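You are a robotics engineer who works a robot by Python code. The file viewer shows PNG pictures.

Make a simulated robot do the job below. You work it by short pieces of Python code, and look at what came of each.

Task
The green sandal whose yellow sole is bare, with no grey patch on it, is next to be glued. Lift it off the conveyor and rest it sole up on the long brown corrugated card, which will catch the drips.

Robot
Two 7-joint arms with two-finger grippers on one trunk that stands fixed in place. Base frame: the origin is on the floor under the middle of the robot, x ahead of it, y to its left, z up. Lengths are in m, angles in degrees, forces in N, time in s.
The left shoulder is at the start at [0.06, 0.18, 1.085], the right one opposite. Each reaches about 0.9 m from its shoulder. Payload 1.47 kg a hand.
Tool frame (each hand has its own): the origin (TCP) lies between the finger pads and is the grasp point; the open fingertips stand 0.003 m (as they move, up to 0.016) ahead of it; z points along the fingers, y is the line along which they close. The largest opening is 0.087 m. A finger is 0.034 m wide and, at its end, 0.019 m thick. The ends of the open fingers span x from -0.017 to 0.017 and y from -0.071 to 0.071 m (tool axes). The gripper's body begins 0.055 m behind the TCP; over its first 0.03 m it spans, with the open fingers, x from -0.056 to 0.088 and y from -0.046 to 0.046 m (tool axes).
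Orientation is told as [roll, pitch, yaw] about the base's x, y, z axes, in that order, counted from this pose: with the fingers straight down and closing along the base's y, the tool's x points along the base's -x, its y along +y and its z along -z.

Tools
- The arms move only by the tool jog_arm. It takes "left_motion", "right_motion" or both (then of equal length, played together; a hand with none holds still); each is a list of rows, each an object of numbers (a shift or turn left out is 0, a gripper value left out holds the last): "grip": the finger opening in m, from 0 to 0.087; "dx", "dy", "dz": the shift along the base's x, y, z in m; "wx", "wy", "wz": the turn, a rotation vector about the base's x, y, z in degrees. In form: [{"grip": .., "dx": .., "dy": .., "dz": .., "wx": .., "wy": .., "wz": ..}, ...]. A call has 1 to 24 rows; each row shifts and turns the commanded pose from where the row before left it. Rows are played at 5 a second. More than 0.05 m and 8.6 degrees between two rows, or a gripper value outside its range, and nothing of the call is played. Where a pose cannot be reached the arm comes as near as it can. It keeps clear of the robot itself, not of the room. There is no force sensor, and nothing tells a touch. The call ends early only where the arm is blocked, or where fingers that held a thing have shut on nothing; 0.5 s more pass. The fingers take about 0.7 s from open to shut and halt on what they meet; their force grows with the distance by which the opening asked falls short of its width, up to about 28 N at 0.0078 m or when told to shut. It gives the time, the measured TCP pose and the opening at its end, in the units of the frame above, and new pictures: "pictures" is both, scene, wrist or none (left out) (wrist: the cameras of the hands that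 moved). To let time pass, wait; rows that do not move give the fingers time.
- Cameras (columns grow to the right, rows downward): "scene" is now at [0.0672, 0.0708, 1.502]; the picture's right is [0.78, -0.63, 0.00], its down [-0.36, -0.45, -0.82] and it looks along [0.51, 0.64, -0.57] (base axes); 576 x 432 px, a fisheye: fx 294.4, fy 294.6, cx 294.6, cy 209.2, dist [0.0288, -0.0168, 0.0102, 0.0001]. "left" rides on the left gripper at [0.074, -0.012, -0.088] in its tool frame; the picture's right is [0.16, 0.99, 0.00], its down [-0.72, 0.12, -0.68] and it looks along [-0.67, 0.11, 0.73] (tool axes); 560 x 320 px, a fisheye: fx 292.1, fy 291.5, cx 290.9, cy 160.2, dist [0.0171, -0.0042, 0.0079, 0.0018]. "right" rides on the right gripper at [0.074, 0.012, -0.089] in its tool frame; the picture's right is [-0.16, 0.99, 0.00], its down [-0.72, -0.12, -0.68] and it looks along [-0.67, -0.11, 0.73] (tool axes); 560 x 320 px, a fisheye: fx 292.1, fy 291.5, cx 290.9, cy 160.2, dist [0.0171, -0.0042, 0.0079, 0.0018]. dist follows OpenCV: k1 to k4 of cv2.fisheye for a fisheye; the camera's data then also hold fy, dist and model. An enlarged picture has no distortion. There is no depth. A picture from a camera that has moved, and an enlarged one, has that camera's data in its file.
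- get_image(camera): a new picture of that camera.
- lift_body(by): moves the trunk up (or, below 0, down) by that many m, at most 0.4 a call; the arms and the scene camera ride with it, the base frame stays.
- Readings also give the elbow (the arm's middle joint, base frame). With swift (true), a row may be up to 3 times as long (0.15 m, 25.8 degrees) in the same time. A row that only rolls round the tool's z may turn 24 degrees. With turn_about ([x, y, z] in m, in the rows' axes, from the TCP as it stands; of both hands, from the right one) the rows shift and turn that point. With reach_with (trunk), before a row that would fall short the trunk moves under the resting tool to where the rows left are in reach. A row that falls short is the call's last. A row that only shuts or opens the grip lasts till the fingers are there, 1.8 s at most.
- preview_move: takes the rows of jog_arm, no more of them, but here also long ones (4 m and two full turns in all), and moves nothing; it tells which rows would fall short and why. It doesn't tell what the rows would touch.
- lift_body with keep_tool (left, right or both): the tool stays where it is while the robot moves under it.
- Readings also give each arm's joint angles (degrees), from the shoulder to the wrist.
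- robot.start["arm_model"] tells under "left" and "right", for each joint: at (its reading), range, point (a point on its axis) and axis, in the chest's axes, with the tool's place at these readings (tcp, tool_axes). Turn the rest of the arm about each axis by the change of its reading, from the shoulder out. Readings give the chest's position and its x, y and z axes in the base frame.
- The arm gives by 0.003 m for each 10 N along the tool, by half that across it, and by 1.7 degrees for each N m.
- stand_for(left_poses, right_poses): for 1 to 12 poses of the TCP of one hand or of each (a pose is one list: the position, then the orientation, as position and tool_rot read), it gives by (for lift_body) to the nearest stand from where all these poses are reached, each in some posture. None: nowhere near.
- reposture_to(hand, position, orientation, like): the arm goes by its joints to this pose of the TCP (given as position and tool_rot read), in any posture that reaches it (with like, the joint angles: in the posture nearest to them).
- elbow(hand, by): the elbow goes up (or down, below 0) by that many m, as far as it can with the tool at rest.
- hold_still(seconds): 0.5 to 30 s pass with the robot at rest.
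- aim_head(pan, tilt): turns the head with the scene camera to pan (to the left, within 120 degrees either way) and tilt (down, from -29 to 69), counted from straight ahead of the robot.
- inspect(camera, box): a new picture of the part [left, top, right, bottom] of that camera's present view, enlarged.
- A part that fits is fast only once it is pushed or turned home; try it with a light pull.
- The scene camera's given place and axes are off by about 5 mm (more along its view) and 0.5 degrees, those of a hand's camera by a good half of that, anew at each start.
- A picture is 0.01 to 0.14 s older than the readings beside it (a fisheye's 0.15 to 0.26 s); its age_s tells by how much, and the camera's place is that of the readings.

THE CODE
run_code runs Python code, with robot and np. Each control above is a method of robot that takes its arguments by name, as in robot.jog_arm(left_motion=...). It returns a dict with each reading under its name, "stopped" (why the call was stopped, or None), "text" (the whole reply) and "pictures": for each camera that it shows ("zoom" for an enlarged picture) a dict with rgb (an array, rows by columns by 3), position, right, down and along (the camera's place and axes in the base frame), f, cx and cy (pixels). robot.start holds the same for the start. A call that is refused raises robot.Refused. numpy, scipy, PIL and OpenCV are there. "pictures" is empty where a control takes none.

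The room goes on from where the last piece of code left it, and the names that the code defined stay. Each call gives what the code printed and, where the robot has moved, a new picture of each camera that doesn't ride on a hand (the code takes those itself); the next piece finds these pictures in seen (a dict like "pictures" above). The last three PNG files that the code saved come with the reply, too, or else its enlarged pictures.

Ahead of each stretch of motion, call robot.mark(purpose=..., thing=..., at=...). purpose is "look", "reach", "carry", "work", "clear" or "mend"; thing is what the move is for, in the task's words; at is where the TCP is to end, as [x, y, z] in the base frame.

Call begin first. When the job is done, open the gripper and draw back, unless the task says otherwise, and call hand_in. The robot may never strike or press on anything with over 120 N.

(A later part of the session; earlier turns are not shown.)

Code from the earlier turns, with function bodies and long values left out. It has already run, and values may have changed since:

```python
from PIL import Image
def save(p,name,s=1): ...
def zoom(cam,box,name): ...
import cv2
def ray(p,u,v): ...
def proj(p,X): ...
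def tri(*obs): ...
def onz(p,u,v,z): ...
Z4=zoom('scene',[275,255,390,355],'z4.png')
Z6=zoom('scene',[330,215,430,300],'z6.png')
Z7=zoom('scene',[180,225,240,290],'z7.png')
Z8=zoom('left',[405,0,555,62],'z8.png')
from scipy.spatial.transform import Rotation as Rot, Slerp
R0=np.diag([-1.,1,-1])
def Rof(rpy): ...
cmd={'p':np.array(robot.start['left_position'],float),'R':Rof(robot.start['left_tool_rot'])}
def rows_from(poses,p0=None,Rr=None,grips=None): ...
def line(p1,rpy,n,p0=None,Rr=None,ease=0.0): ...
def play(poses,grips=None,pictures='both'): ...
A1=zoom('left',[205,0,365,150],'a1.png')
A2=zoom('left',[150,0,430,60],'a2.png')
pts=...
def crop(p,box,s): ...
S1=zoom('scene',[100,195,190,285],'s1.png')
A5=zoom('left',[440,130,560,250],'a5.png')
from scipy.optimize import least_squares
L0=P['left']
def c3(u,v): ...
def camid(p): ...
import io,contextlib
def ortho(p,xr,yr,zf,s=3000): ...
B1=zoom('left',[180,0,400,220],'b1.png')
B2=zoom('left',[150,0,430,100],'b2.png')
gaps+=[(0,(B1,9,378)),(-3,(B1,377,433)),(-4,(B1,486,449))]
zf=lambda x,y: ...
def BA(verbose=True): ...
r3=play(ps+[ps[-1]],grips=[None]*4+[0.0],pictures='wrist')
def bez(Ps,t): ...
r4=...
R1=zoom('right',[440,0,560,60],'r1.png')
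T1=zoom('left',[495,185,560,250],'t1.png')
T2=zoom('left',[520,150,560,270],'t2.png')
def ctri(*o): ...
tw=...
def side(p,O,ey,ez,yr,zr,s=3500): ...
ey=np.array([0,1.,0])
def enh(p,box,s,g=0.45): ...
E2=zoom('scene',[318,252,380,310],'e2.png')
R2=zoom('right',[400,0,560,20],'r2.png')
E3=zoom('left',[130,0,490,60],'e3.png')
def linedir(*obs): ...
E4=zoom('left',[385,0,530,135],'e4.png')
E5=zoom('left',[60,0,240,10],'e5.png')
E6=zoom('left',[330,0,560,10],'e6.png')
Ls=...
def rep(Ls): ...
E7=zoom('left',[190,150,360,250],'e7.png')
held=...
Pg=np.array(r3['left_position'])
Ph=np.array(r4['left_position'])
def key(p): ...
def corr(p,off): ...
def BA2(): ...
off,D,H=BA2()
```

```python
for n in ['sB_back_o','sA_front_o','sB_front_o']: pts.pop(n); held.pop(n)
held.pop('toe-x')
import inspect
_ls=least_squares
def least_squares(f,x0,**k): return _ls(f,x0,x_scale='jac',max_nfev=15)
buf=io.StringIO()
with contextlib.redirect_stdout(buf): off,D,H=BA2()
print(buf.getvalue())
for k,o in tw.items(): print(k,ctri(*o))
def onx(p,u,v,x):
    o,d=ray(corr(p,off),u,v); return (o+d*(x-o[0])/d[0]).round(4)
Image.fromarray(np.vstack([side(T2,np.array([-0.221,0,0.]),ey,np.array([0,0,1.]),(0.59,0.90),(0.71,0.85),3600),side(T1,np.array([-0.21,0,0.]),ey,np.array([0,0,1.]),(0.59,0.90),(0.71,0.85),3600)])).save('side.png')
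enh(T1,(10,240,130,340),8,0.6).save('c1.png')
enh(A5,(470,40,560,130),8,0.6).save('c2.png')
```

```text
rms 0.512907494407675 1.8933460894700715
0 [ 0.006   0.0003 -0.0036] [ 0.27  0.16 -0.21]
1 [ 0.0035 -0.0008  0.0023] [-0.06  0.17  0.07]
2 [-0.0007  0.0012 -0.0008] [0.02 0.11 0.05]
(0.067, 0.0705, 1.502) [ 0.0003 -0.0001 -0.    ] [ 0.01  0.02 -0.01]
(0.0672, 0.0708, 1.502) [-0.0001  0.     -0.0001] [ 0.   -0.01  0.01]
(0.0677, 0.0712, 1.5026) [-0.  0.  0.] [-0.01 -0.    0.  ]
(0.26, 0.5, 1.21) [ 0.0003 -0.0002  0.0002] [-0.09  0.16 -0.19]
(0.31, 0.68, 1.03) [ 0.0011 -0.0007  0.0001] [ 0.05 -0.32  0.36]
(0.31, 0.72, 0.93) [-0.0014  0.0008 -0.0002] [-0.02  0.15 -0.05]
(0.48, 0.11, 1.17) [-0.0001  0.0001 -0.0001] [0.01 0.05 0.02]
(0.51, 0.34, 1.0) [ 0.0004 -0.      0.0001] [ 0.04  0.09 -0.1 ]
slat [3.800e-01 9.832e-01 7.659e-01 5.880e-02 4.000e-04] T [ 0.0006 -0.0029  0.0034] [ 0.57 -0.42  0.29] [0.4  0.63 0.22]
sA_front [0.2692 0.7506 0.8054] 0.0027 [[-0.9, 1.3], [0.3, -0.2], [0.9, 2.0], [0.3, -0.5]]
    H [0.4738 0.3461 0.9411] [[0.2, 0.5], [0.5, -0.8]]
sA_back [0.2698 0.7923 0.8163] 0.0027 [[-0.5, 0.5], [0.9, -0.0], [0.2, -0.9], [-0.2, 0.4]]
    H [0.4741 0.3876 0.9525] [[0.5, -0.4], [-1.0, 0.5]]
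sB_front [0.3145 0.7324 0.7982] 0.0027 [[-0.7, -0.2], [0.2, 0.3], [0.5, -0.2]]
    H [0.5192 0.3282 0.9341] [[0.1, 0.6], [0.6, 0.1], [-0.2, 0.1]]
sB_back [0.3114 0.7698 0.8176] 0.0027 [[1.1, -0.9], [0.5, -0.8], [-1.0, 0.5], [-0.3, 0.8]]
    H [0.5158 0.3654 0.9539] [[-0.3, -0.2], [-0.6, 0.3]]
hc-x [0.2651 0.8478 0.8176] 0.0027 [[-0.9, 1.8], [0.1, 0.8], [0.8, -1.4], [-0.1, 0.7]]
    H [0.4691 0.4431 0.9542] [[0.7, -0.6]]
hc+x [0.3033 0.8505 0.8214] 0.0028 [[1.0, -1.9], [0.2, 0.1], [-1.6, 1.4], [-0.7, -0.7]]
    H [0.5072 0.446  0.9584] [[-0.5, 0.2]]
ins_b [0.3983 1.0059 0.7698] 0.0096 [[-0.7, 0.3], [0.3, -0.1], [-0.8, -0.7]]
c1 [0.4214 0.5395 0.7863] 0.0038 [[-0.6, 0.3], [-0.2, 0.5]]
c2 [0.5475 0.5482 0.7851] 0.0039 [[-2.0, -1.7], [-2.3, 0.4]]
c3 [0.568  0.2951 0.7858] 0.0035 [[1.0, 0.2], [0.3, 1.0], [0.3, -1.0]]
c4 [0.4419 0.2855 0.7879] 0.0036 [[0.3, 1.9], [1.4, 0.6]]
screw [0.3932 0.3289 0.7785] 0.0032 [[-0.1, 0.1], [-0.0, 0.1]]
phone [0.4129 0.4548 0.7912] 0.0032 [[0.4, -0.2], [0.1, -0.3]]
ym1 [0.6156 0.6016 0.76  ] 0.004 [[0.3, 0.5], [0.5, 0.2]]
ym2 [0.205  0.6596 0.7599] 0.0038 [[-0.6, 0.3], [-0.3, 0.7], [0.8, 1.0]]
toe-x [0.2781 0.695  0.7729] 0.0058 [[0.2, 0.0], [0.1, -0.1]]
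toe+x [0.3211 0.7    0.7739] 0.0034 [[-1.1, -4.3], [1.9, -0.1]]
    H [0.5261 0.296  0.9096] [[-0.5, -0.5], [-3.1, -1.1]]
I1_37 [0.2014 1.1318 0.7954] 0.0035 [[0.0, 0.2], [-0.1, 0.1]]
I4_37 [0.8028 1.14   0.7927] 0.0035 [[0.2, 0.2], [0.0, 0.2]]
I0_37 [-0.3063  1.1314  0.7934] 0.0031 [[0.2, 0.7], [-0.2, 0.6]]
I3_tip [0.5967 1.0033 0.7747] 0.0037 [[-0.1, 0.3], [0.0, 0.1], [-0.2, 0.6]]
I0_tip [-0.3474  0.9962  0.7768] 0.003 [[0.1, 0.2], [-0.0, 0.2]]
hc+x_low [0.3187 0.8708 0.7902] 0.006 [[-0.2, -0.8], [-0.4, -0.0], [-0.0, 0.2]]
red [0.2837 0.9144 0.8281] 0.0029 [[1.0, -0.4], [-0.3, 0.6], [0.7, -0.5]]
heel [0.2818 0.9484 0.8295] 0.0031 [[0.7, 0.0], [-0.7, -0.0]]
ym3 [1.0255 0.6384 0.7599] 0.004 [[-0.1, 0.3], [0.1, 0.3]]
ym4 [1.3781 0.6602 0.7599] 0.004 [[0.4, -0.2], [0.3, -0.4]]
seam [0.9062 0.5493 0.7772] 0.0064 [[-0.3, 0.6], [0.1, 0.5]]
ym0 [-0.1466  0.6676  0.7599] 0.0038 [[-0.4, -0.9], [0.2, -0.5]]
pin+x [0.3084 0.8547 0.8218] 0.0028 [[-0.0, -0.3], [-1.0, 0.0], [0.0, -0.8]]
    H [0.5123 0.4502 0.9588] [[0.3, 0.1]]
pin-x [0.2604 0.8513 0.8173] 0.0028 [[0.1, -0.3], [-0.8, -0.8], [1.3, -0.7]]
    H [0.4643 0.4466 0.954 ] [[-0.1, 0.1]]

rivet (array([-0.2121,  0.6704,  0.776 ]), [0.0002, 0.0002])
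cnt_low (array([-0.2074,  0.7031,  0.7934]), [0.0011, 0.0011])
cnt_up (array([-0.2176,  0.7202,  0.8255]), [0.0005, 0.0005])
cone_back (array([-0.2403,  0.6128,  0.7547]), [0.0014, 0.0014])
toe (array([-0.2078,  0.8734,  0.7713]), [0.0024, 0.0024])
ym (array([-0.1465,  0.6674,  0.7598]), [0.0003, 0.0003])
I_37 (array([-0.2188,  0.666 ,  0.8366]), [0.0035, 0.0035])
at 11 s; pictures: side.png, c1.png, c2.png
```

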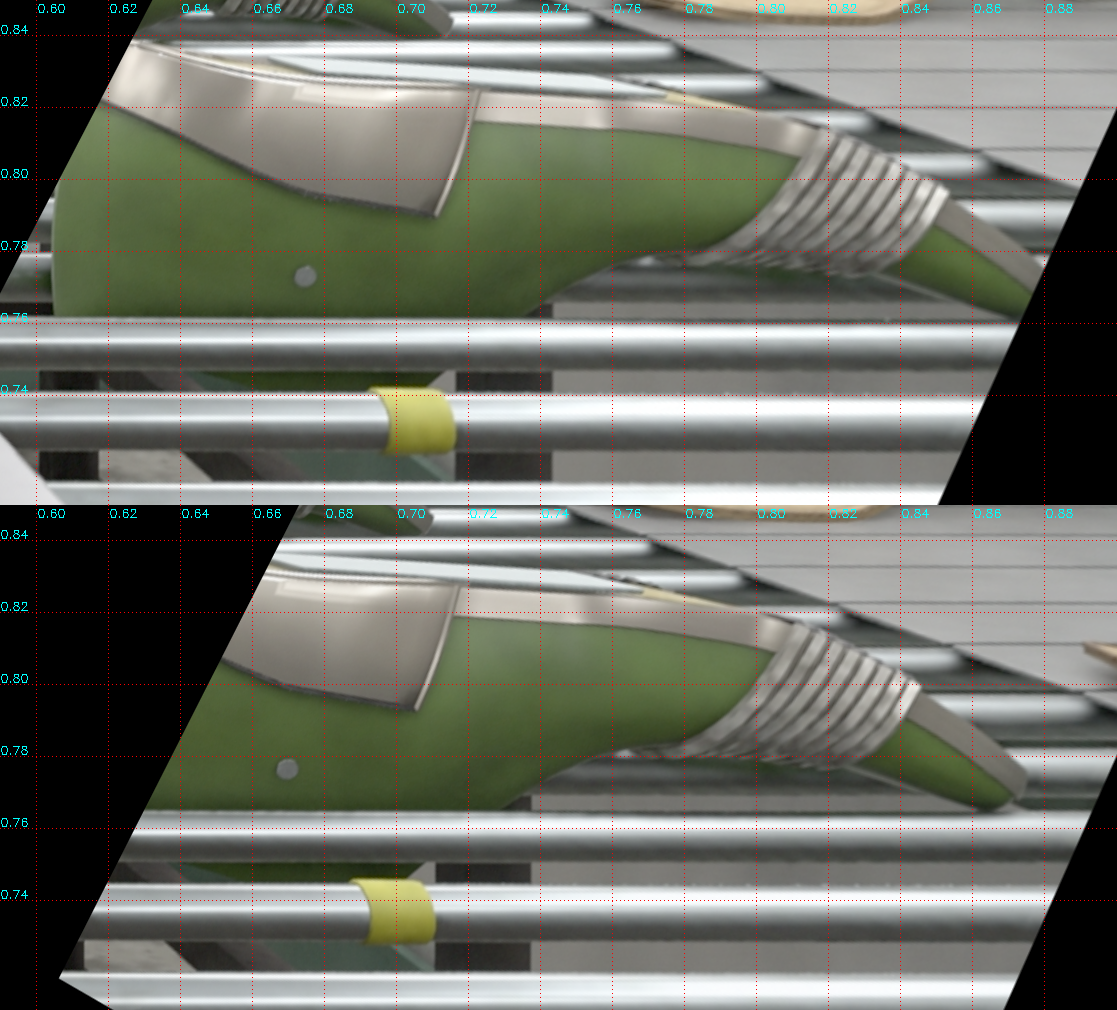

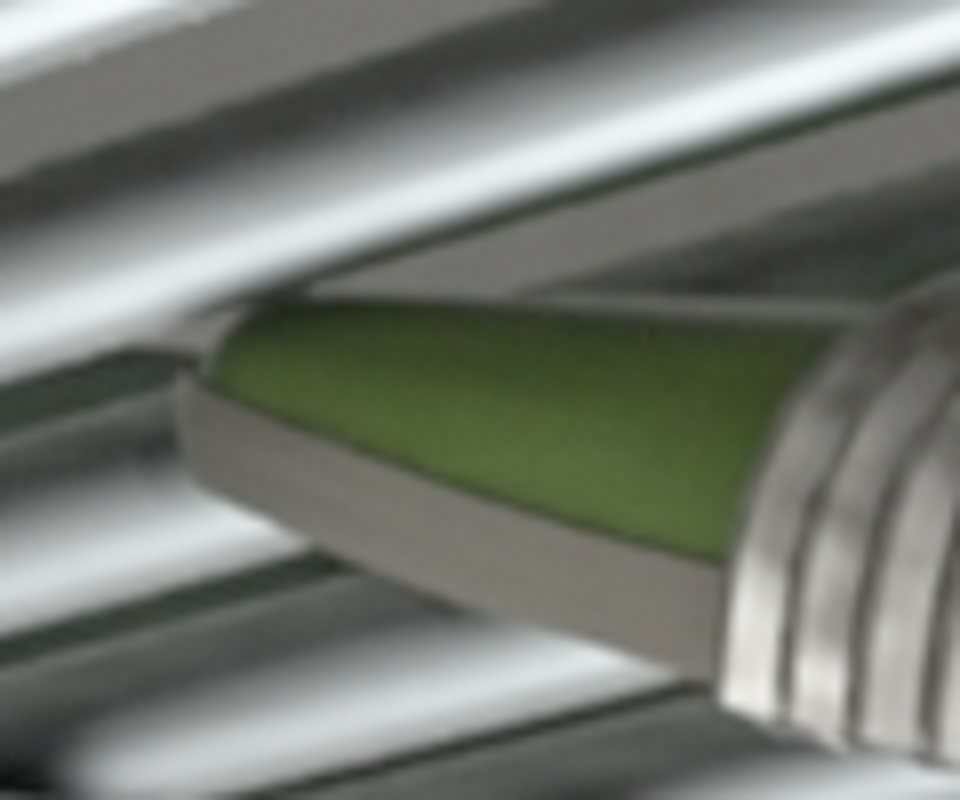

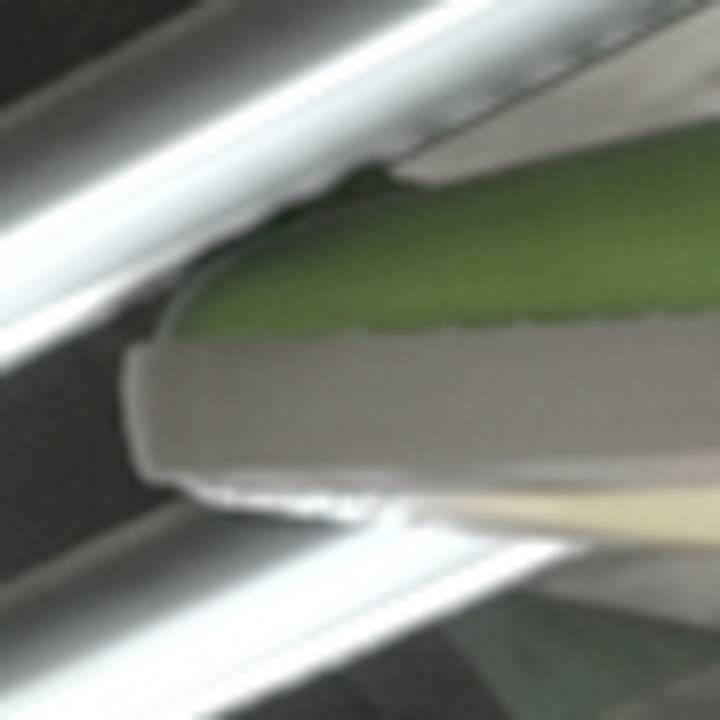

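```python
bt=ctri((Z6,190,161),(L0,206,221)); print('bottle top',bt)
q=corr(Z6,off); print([onz(q,u,v,bt[0][2]) for u,v in [(130,160),(249,168)]], [onz(q,u,v,0.779) for u,v in [(97,375),(200,390),(148,420)]])
cc=np.mean([D[c] for c in('c1','c2','c3','c4')],0); ax=(D['c1']+D['c2']-D['c3']-D['c4']); ax[2]=0; ax/=np.linalg.norm(ax); print(cc,ax)
edge=np.array([0.496,0.4762,0.864]); toe=np.array([0.506,0.305,0.8966])
lon=np.array([-0.063,0.998,0]); lat=np.array([0.998,0.063,0])
print('roll pins',np.degrees(np.arcsin((H['pin+x']-H['pin-x'])[2]/np.linalg.norm(H['pin+x']-H['pin-x']))))
dR=Rot.from_rotvec([0,0,np.radians(0.5)])*Rot.from_rotvec(lat*np.radians(11.0))*Rot.from_rotvec(lon*np.radians(6.3))
et=cc+0.069*ax; et[2]=0.786
Pt=et+dR.apply(Ph-edge); Rt=dR*cmd['R']
print('TCP',Pt.round(4),Rt.as_euler('xyz',degrees=True).round(1))
for n,X in [('toe',toe),('heel',H['heel']),('toe+x',H['toe+x']),('toe-x',H['toe-x']),('pin+x',H['pin+x']),('pin-x',H['pin-x'])]: print(n,(Pt+dR.apply(X-Ph)).round(4))
M=Rt.as_matrix()@R0
for l in [(0,-.071,0),(0,-.071,-.04),(0,-.046,-.07),(-.056,-.046,-.085),(0,-.05,-.12),(0,0,-.19)]: print(l,(Pt+M@np.array(l)).round(3))
Pc=Pt+(cmd['p']-Ph)*0.5
print(robot.preview_move(left_motion=rows_from(line(Pc,Rt,6)))['text'])
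```

```text
bottle top (array([0.6374, 0.4316, 0.961 ]), [0.001, 0.001])
[array([0.613 , 0.4542, 0.961 ]), array([0.66  , 0.4077, 0.961 ])] [array([0.6171, 0.4561, 0.779 ]), array([0.6586, 0.4069, 0.779 ]), array([0.6145, 0.4116, 0.779 ])]
[0.49466983 0.41705443 0.78626591] [-0.08061511  0.99674531  0.        ]
roll pins 5.803999494419368
TCP [0.4915 0.4352 0.8429] [  6.8 -25.9  92.7]
toe [0.5044 0.3119 0.7852]
heel [0.4905 0.5331 0.9005]
toe+x [0.526  0.3014 0.7938]
toe-x [0.4832 0.2952 0.7966]
pin+x [0.5172 0.4436 0.8718]
pin-x [0.469  0.4394 0.8721]
(0, -0.071, 0) [0.562 0.442 0.835]
(0, -0.071, -0.04) [0.567 0.425 0.871]
(0, -0.046, -0.07) [0.547 0.41  0.901]
(-0.056, -0.046, -0.085) [0.546 0.454 0.938]
(0, -0.05, -0.12) [0.558 0.389 0.945]
(0, 0, -0.19) [0.518 0.354 1.013]
every row is in reach
at 11 s; pictures: scene
```

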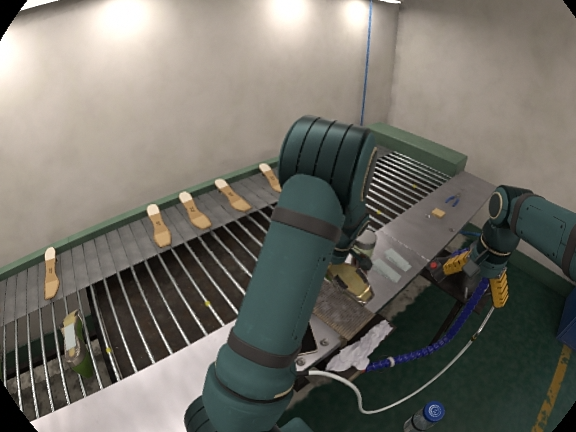

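```python
robot.mark(purpose='carry',thing='green sandal with the bare yellow sole',at=[float(v) for v in Pt.round(4)])
ps=line(Pc+[0,0,0.004],Rt,7,ease=0.7)
r5=play(ps,pictures='none')
F=robot.get_image(camera='left')['pictures']['left']; save(F,'f.png',2)
F1=zoom('scene',[290,255,380,345],'f1.png')
F2=zoom('right',[380,0,560,10],'f2.png')
```

```text
time_s: 13.2
left_position: [0.4906, 0.4333, 0.8452]
left_tool_rot: [6.6, -25.8, 92.7]
left_finger_gap: 0.0618
left_joint angles: [-11.3, 52.2, -46.6, 103.5, -21.9, 29.0, 95.4]
left_elbow: [0.3626, 0.2181, 1.2903]
right_position: [0.5554, 0.0951, 1.0849]
right_tool_rot: [0.0, 0.0, 0.0]
right_finger_gap: 0.0866
right_joint angles: [-35.3, 45.5, -3.7, 75.9, -15.1, 70.2, 39.0]
right_elbow: [0.2938, -0.105, 1.3551]
left joints allow a turn about the tool's z of: [300.0, -120.0]
trunk travel left (down, up): [-0.085, 0.145]
chest position: [0.0297, 0.0003, 1.0859]
chest axes: [[1.0, 0.0, -0.0003], [0.0, 1.0, -0.0002], [0.0003, 0.0002, 1.0]]
head pan, tilt: [51.0, 35.0]
(576, 576, 3) 5.57 times; it has an f, cx and cy of its own
(560, 560, 3) 1.69 times; it has an f, cx and cy of its own
at 13 s; pictures: scene, f.png, f1.png, f2.png
```

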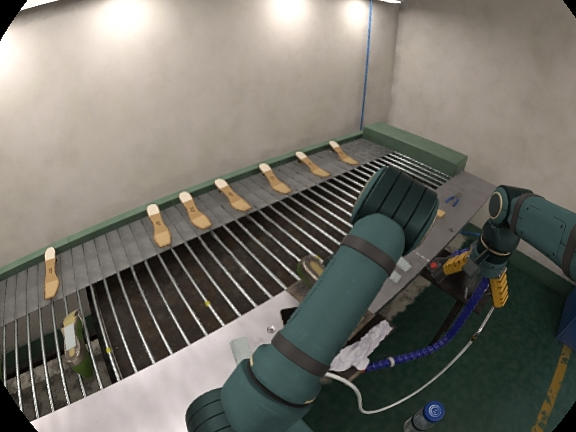

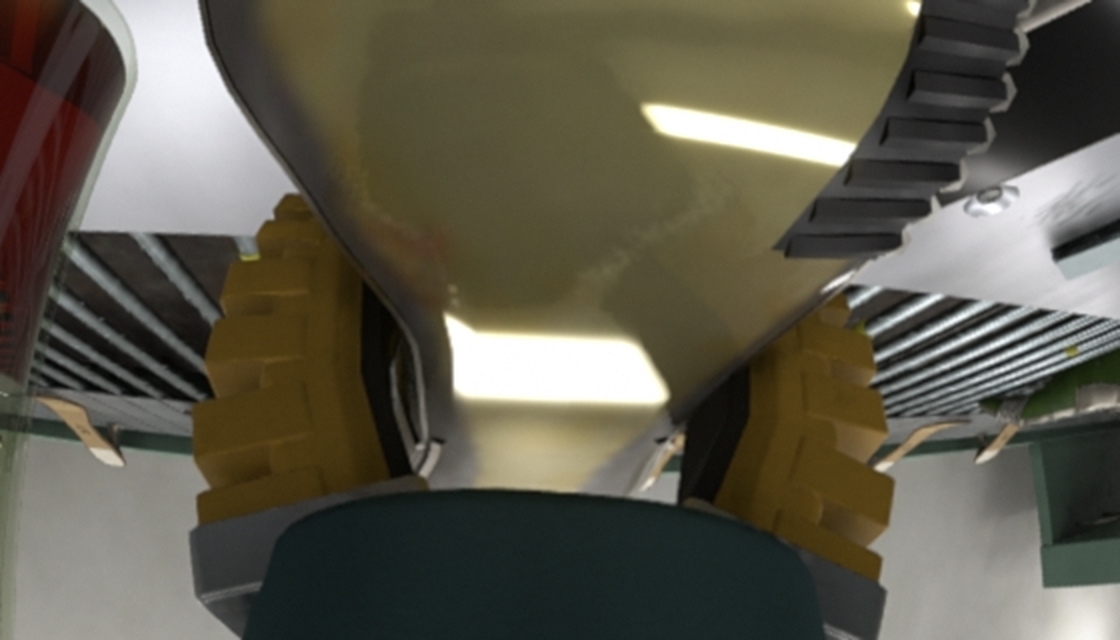

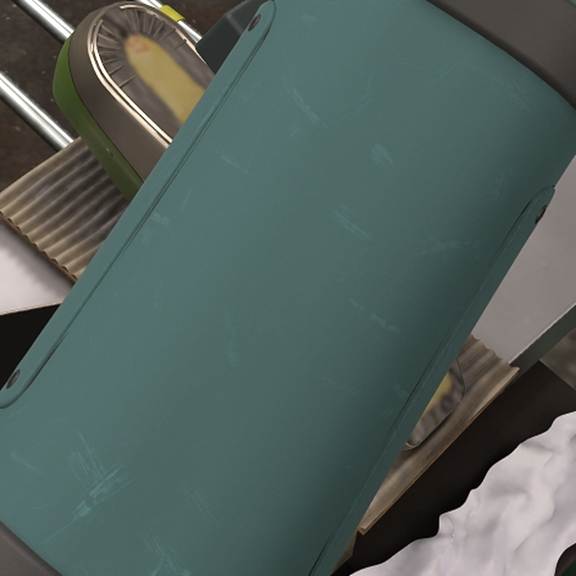

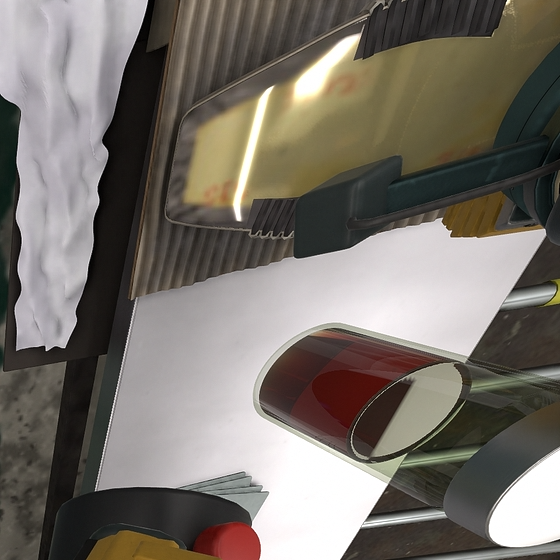

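```python
F3=zoom('scene',[338,298,382,342],'f3.png')
F4=zoom('left',[520,160,560,200],'f4.png')
F5=robot.inspect(camera='left',box=[330,0,560,10])['pictures']['zoom']; F6=robot.inspect(camera='left',box=[190,150,360,250])['pictures']['zoom']; F7=robot.inspect(camera='left',box=[60,0,240,10])['pictures']['zoom']
print('toe+x',ctri((F1,465,388),(F2,166,217)),'toe-x',ctri((F1,410,449),(F2,186,116)),'c3',ctri((F1,519,368),(F2,130,300)))
def shift(a,b,box):
    x0,y0,x1,y1=box; g=lambda p:cv2.GaussianBlur(cv2.cvtColor(np.ascontiguousarray(p['rgb']),cv2.COLOR_RGB2GRAY).astype(np.float32),(0,0),1)
    m=12; r=cv2.matchTemplate(g(b)[y0-m:y1+m,x0-m:x1+m],g(a)[y0:y1,x0:x1],cv2.TM_CCOEFF_NORMED); _,mx,_,(u,v)=cv2.minMaxLoc(r)
    f=lambda l,c,h:0.5*(l-h)/(l-2*c+h)
    if 0<u<2*m and 0<v<2*m: return round(float(u-m+f(*r[v,u-1:u+2])),2),round(float(v-m+f(*r[v-1:v+2,u])),2),round(mx,2)
    return u-m,v-m,round(mx,2)
print(shift(E6,F5,(297,95,340,135)),shift(E7,F6,(60,320,125,380)),shift(E7,F6,(435,322,480,360)),shift(E5,F7,(415,260,465,305)))
enh(F4,(0,0,560,560),2,0.5).save('c1.png')
```

```text
(576, 576, 3) 7.30 times; it has an f, cx and cy of its own
(560, 560, 3) 6.26 times; it has an f, cx and cy of its own
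toe+x (array([0.5275, 0.2989, 0.8003]), [0.0011, 0.0011]) toe-x (array([0.4864, 0.298 , 0.795 ]), [0.0007, 0.0007]) c3 (array([0.5698, 0.2962, 0.7822]), [0.0002, 0.0002])
(-8, 12, 0.8) (-0.13, -0.33, 0.92) (-0.02, 0.05, 0.94) (-0.28, 0.47, 1.0)
at 13 s; pictures: f3.png, f4.png, c1.png
```

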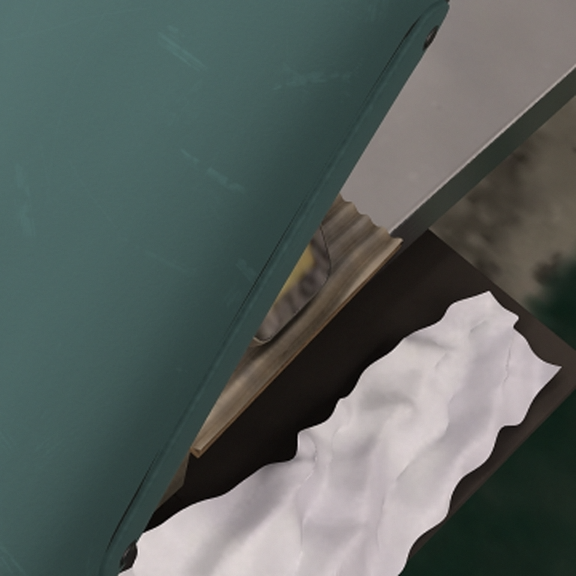

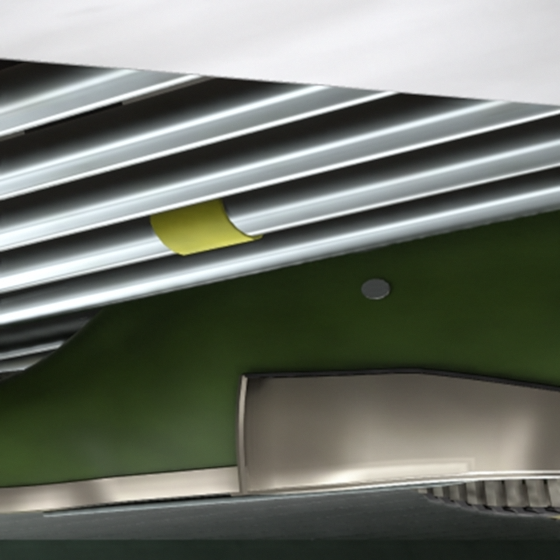

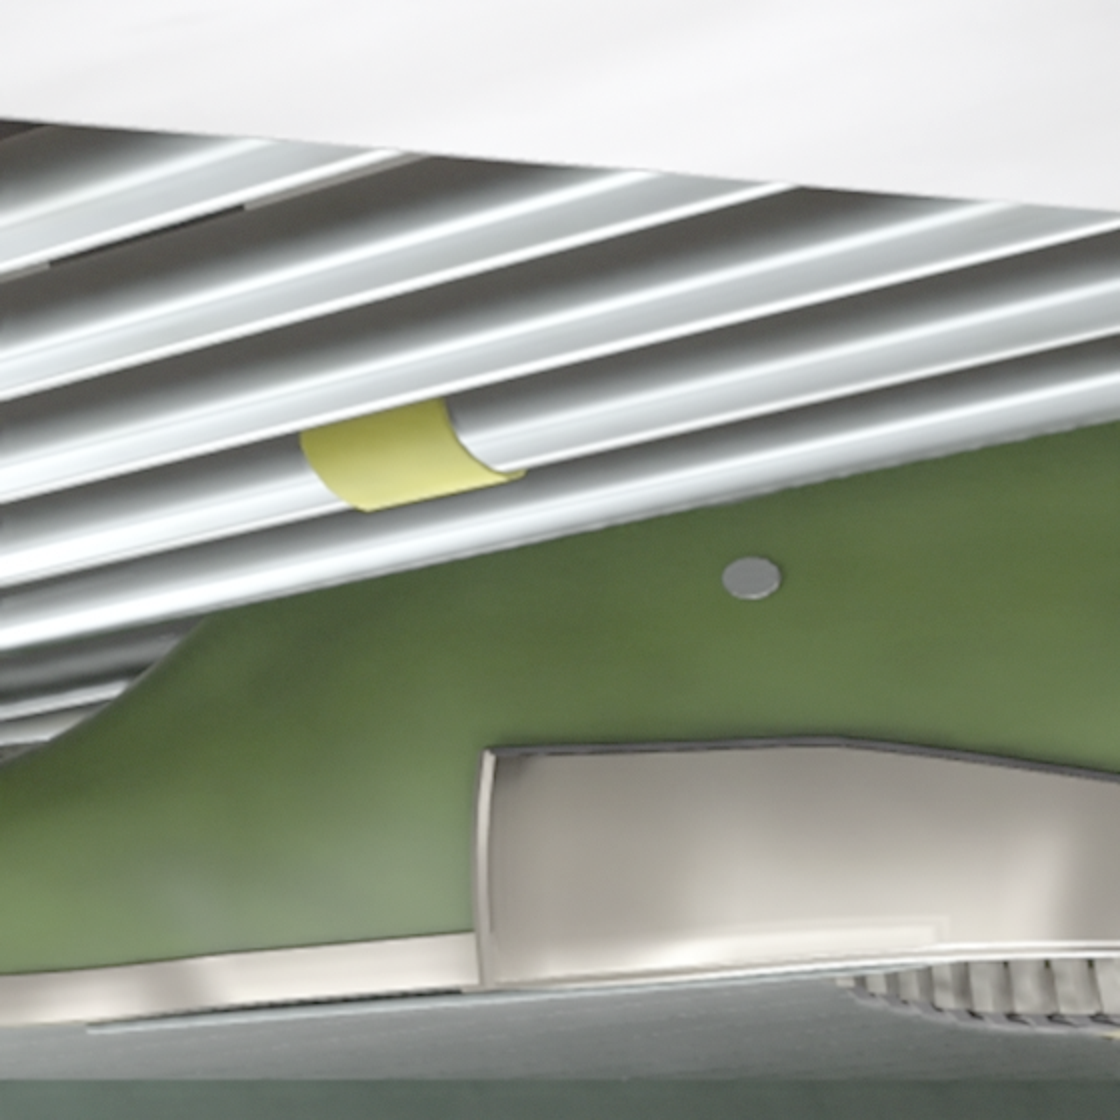

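```python
def inhand():
    a=robot.inspect(camera='left',box=[190,150,360,250])['pictures']['zoom']; b=robot.inspect(camera='left',box=[60,0,240,10])['pictures']['zoom']
    c=robot.inspect(camera='scene',box=[290,255,380,345])['pictures']['zoom']; d=robot.inspect(camera='right',box=[380,0,560,10])['pictures']['zoom']
    print('in hand',shift(F6,a,(60,320,125,380)),shift(F6,a,(435,322,480,360)),shift(F7,b,(415,260,465,305)))
    print('scene heel',shift(F1,c,(85,14,170,70)),'card',shift(F1,c,(490,345,535,400)))
    print('right toe',shift(F2,d,(170,180,235,222)),'card',shift(F2,d,(120,270,170,310)))
    return a,b,c,d
r6=play(line(cmd['p']+[0,0.001,-0.005],cmd['R'],2),pictures='none')
G=inhand(); save(G[2],'g1.png'); save(G[3],'g2.png')
for p,X in [(F1,[0.49,0.52,0.90]),(F2,[0.52,0.305,0.805])]: print('px per mm down',proj(p,np.array(X)-[0,0,.001])-proj(p,np.array(X)),'per mm y',proj(p,np.array(X)+[0,.001,0])-proj(p,np.array(X)))
```

```text
time_s: 13.9
left_position: [0.4895, 0.4358, 0.8443]
left_tool_rot: [6.8, -25.4, 92.5]
left_finger_gap: 0.0622
left_joint angles: [-10.7, 52.1, -46.2, 103.1, -21.8, 29.1, 94.8]
left_elbow: [0.3648, 0.222, 1.2866]
right_position: [0.555, 0.0949, 1.0851]
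right_tool_rot: [0.0, 0.0, 0.0]
right_finger_gap: 0.0866
right_joint angles: [-35.3, 45.6, -3.7, 75.9, -15.1, 70.2, 39.0]
right_elbow: [0.2938, -0.105, 1.3551]
left joints allow a turn about the tool's z of: [300.0, -120.0]
trunk travel left (down, up): [-0.085, 0.145]
chest position: [0.0294, 0.0, 1.0859]
chest axes: [[1.0, 0.0, 0.0001], [0.0, 1.0, 0.0001], [-0.0001, -0.0001, 1.0]]
head pan, tilt: [51.0, 35.0]
in hand (3.02, -0.73, 0.97) (1.26, -3.65, 0.98) (-12, 12, 0.56)
scene heel (-4.18, 8.18, 0.96) card (2.19, -3.74, 0.96)
right toe (-12, 5, 0.87) card (0.88, 1.33, 0.98)
px per mm down [[-0.0601172   1.39691709]] per mm y [[-1.28021784 -1.06444254]]
px per mm down [[-0.96609741 -0.03914701]] per mm y [[ 1.92617205 -0.38453902]]
at 14 s; pictures: scene, g1.png, g2.png
```

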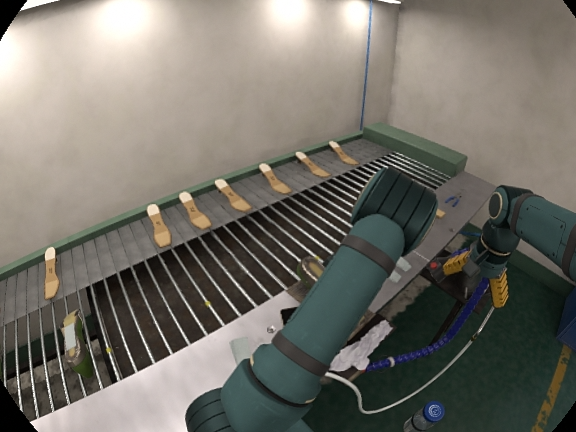

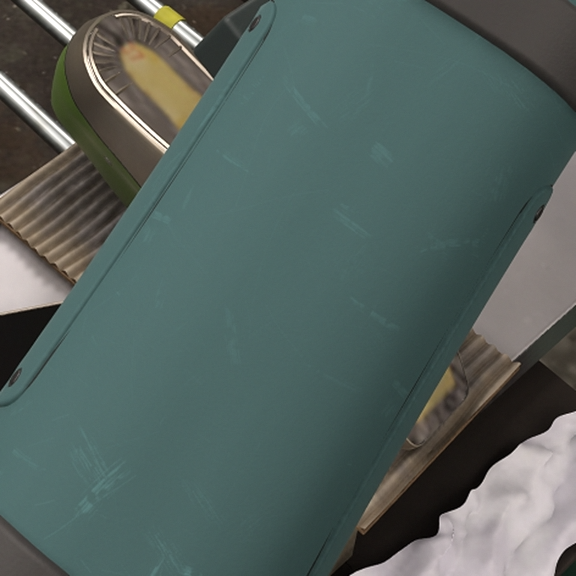

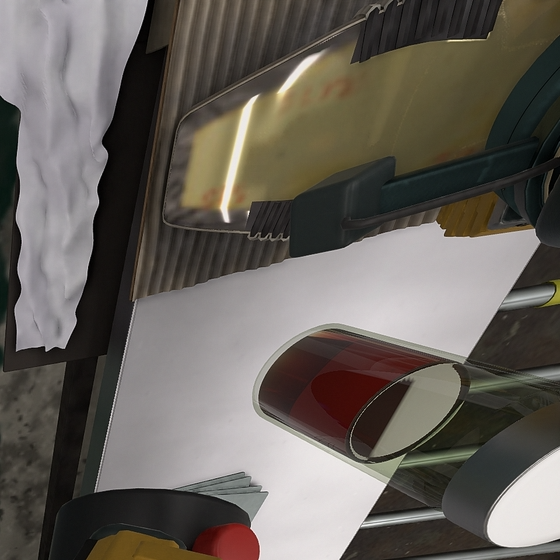

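```python
for a,b in [(F1,G[2]),(F2,G[3]),(F7,G[1])]:
    print({k:v for k,v in a.items() if k!='rgb'}); print({k:v for k,v in b.items() if k!='rgb'})
def ana(a,b):
    g=lambda p:cv2.cvtColor(np.ascontiguousarray(p['rgb']),cv2.COLOR_RGB2GRAY)
    return Image.fromarray(np.dstack([g(a),g(b),g(b)])).resize((1000,1000),Image.BICUBIC)
ana(F1,G[2]).save('c1.png'); ana(F2,G[3]).save('c2.png'); Image.fromarray(np.hstack([np.array(ana(F7,G[1])),np.array(ana(F6,G[0]))])).resize((1400,700)).save('c3.png')
```

```text
{'position': array([0.0675, 0.071 , 1.5026]), 'right': array([ 7.775e-01, -6.288e-01, -1.000e-04]), 'down': array([-0.3612, -0.4465, -0.8187]), 'along': array([ 0.5148,  0.6366, -0.5743]), 'f': 1640.3, 'cx': 39.0, 'cy': -257.4, 'age_s': 0.223}
{'position': array([0.067 , 0.0706, 1.5027]), 'right': array([ 7.776e-01, -6.288e-01,  1.000e-04]), 'down': array([-0.3609, -0.4463, -0.8189]), 'along': array([ 0.515 ,  0.6367, -0.5739]), 'f': 1640.3, 'cx': 39.0, 'cy': -257.4, 'age_s': 0.225}
{'position': array([0.4825, 0.1086, 1.1721]), 'right': array([1.583e-01, 9.873e-01, 3.000e-04]), 'down': array([ 0.7237, -0.1163,  0.6802]), 'along': array([ 0.6717, -0.1074, -0.733 ]), 'f': 493.5, 'cx': -170.4, 'cy': 641.3, 'age_s': 0.243}
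{'position': array([0.4821, 0.1083, 1.1723]), 'right': array([1.582e-01, 9.874e-01, 8.000e-04]), 'down': array([ 0.7235, -0.1165,  0.6804]), 'along': array([ 0.672 , -0.1071, -0.7328]), 'f': 493.5, 'cx': -170.4, 'cy': 641.3, 'age_s': 0.213}
{'position': array([0.5167, 0.331 , 0.8915]), 'right': array([-0.9702, -0.2398,  0.0338]), 'down': array([-0.054 ,  0.3505,  0.935 ]), 'along': array([-0.2361,  0.9054, -0.353 ]), 'f': 593.5, 'cx': 674.1, 'cy': 683.2, 'age_s': 0.233}
{'position': array([0.5166, 0.3343, 0.8925]), 'right': array([-0.9706, -0.2377,  0.0373]), 'down': array([-0.0512,  0.3558,  0.9332]), 'along': array([-0.2352,  0.9038, -0.3576]), 'f': 593.5, 'cx': 674.1, 'cy': 683.2, 'age_s': 0.236}
at 14 s; pictures: c1.png, c2.png, c3.png
```

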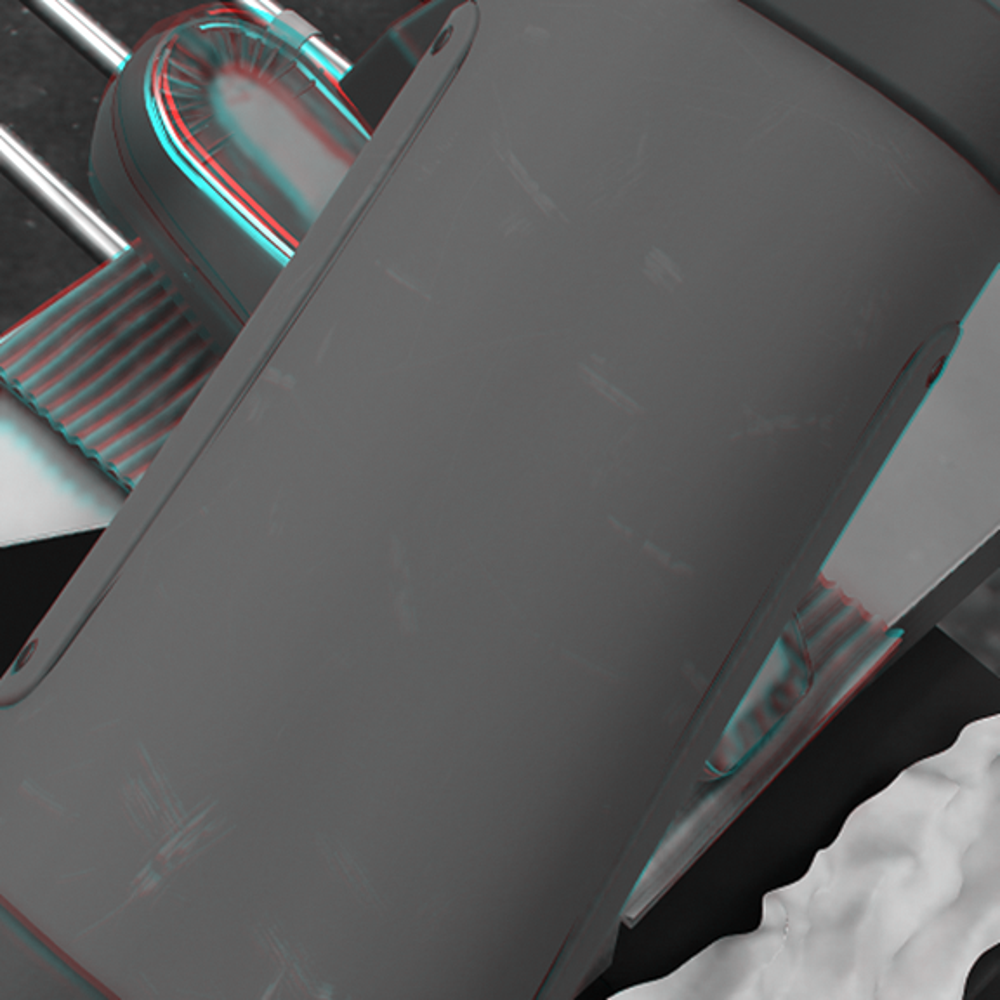

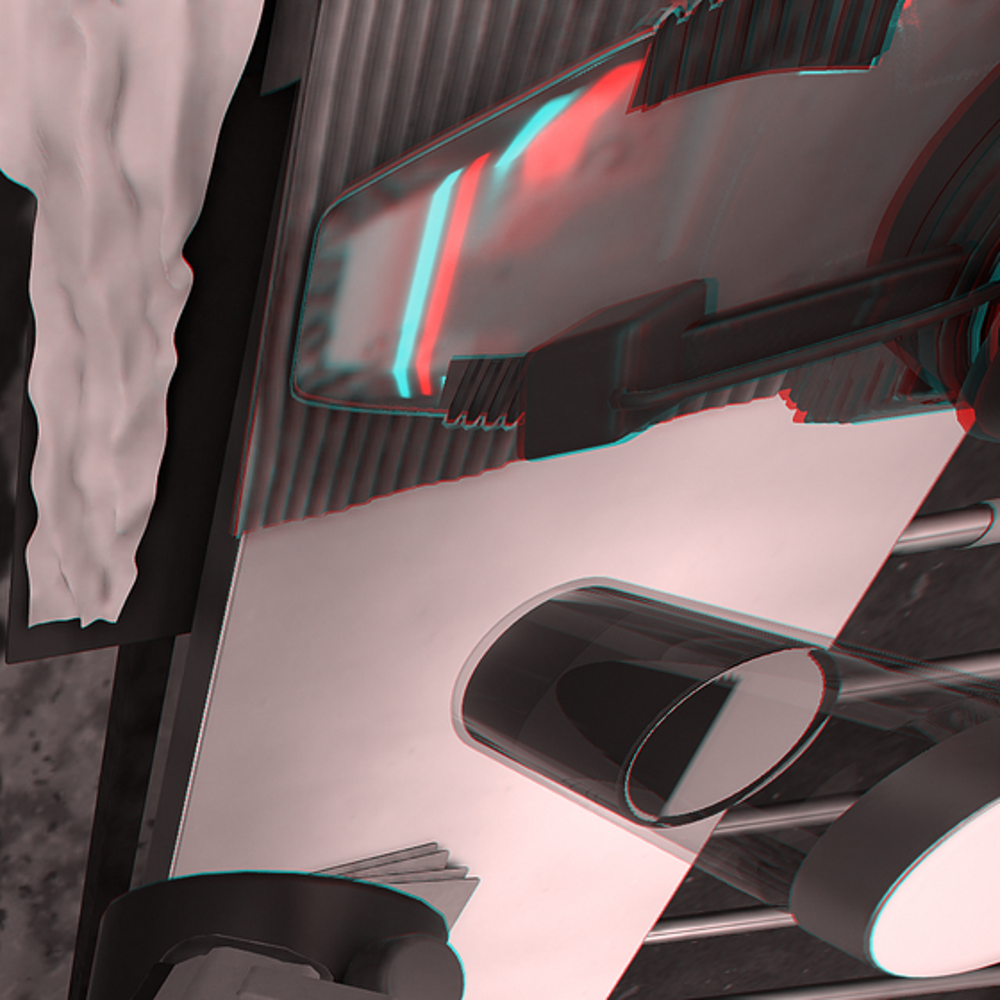

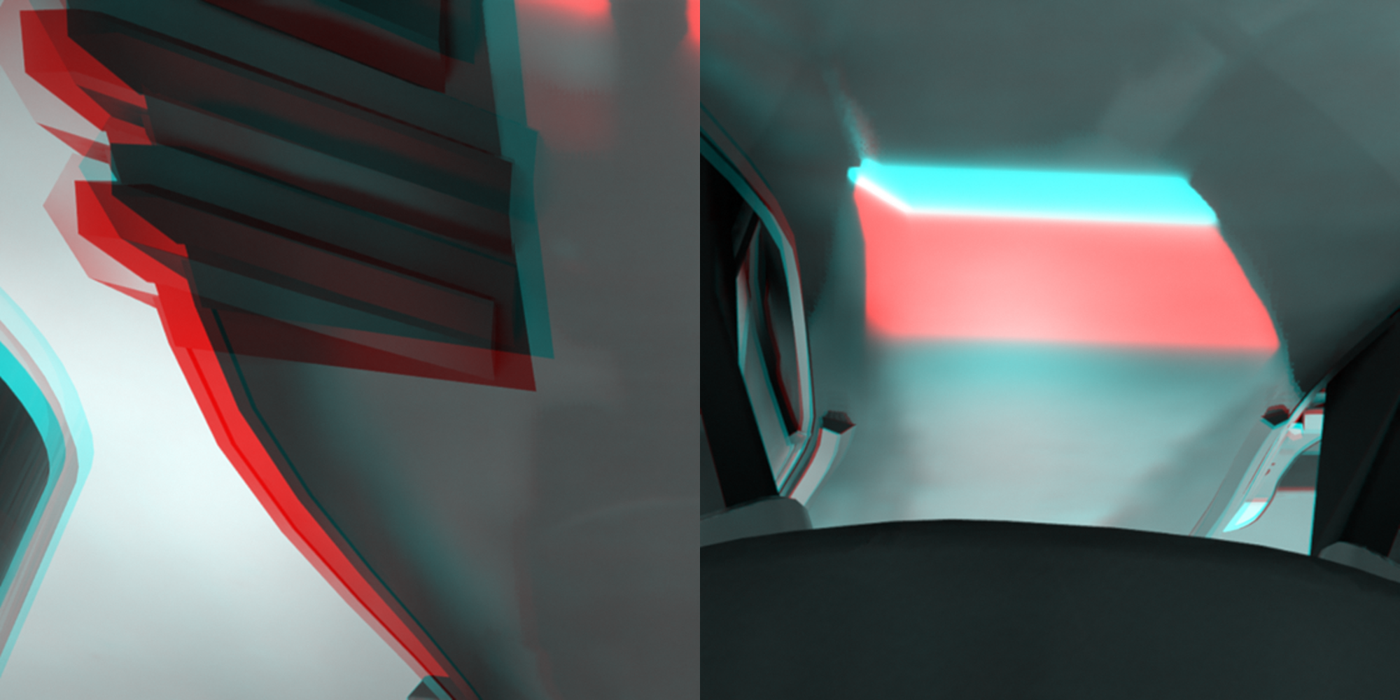

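```python
def warp(src,dst):
    s=dst['f']/src['f']; M=np.array([[s,0,dst['cx']-s*src['cx']],[0,s,dst['cy']-s*src['cy']]])
    return {'rgb':cv2.warpAffine(np.ascontiguousarray(src['rgb']),M,(dst['rgb'].shape[1],dst['rgb'].shape[0]),flags=cv2.INTER_CUBIC)}
W=warp(Z4,F1)
ana(W,F1).save('c1.png'); ana(W,G[2]).save('c2.png')
for nm,b in [('F',F1),('G',G[2])]:
    print(nm,'c3',shift(W,b,(490,345,535,400)),'c4',shift(W,b,(362,505,392,545)),'far edge',shift(W,b,(15,150,60,200)),'rag',shift(W,b,(470,420,550,500)),'phone',shift(W,b,(14,300,40,330)))
G3=zoom('scene',[280,262,330,312],'g3.png')
```

```text
F c3 (-1.37, 2.7, 0.98) c4 (12, -11, 0.99) far edge (-5.1, 1.92, 0.97) rag (-0.15, -0.02, 1.0) phone (-7.99, 1.99, 1.0)
G c3 (0.59, -1.29, 0.98) c4 (12, -12, 0.99) far edge (-0.99, 3.01, 0.96) rag (-0.08, 0.05, 1.0) phone (-6.94, 2.0, 1.0)
(576, 576, 3) 7.30 times; it has an f, cx and cy of its own
at 14 s; pictures: c1.png, c2.png, g3.png
```

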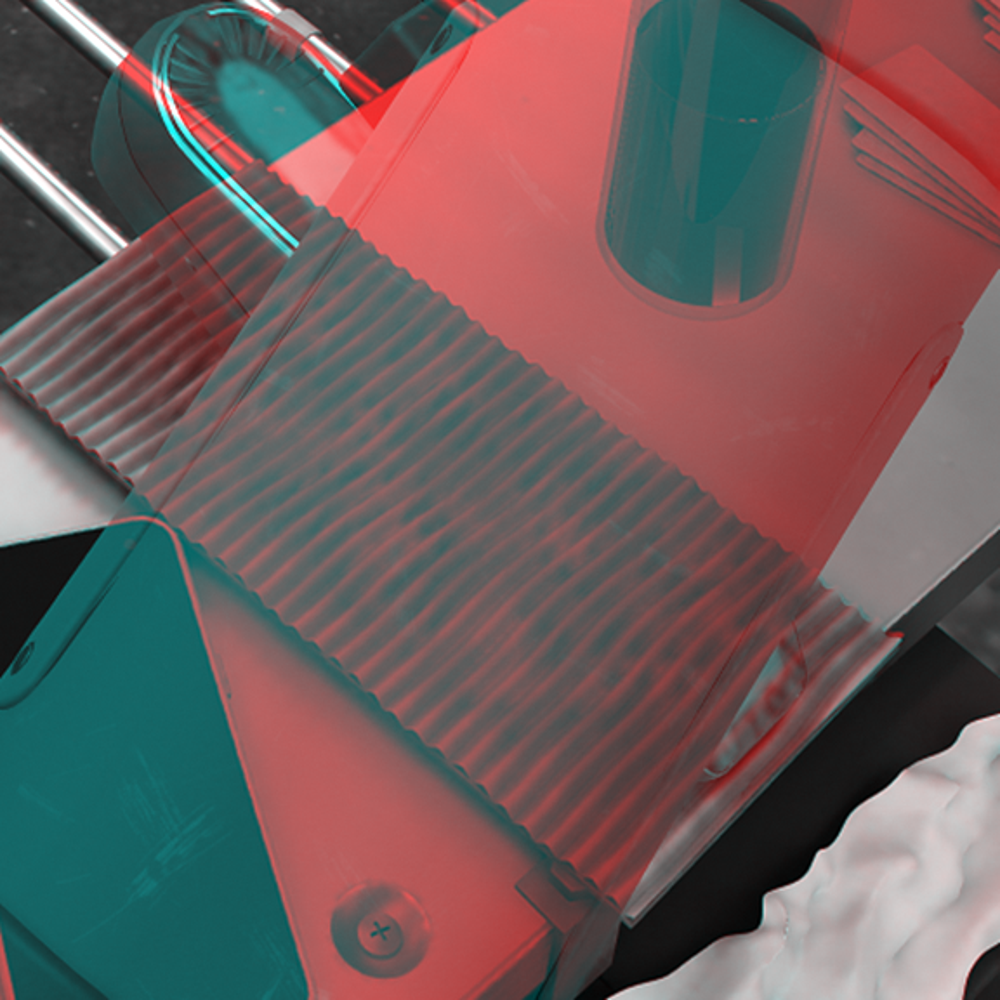

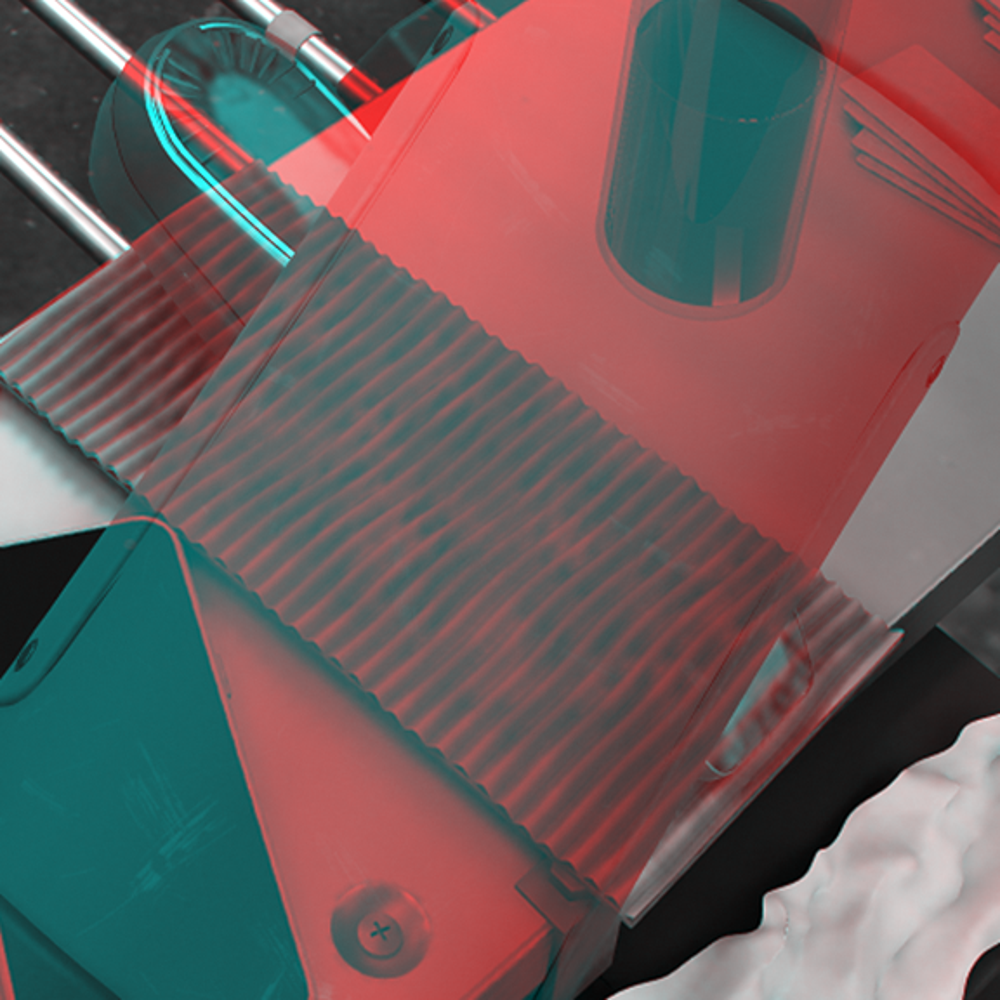

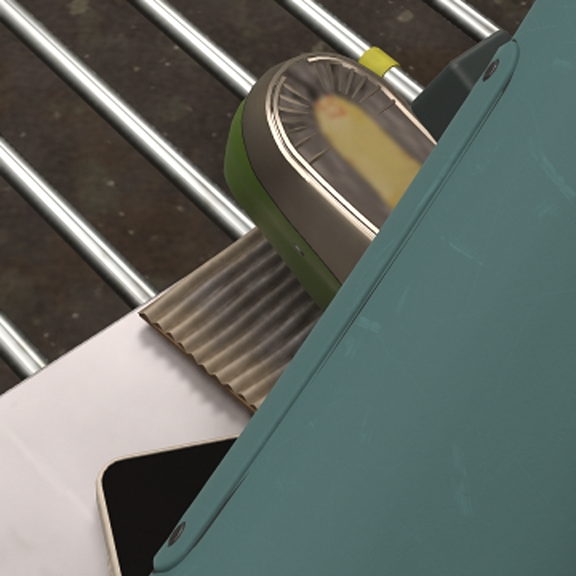

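```python
robot.mark(purpose='clear',thing='green sandal with the bare yellow sole',at=[float(v) for v in cmd['p'].round(4)])
cur=(cmd['p'],cmd['R'])
r7=play([cur,cur],grips=[0.064,0.080],pictures='none')
K=robot.get_image(camera='left')['pictures']['left']; save(K,'k.png',2)
K1=zoom('scene',[290,255,380,345],'k1.png')
K2=zoom('right',[380,0,560,10],'k2.png')
```

```text
time_s: 14.7
left_position: [0.4903, 0.4348, 0.8421]
left_tool_rot: [6.9, -25.6, 92.6]
left_finger_gap: 0.0804
left_joint angles: [-10.7, 52.6, -46.3, 103.1, -21.8, 28.8, 95.1]
left_elbow: [0.3661, 0.2215, 1.2846]
right_position: [0.5551, 0.0948, 1.0851]
right_tool_rot: [0.0, 0.0, 0.0]
right_finger_gap: 0.0866
right_joint angles: [-35.3, 45.6, -3.7, 75.9, -15.1, 70.3, 39.0]
right_elbow: [0.2938, -0.105, 1.3551]
left joints allow a turn about the tool's z of: [300.0, -120.0]
trunk travel left (down, up): [-0.085, 0.145]
chest position: [0.0294, -0.0001, 1.0858]
chest axes: [[1.0, 0.0, 0.0001], [0.0, 1.0, 0.0002], [-0.0001, -0.0002, 1.0]]
head pan, tilt: [51.0, 35.0]
(576, 576, 3) 5.57 times; it has an f, cx and cy of its own
(560, 560, 3) 1.69 times; it has an f, cx and cy of its own
at 15 s; pictures: scene, k.png, k1.png, k2.png
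```

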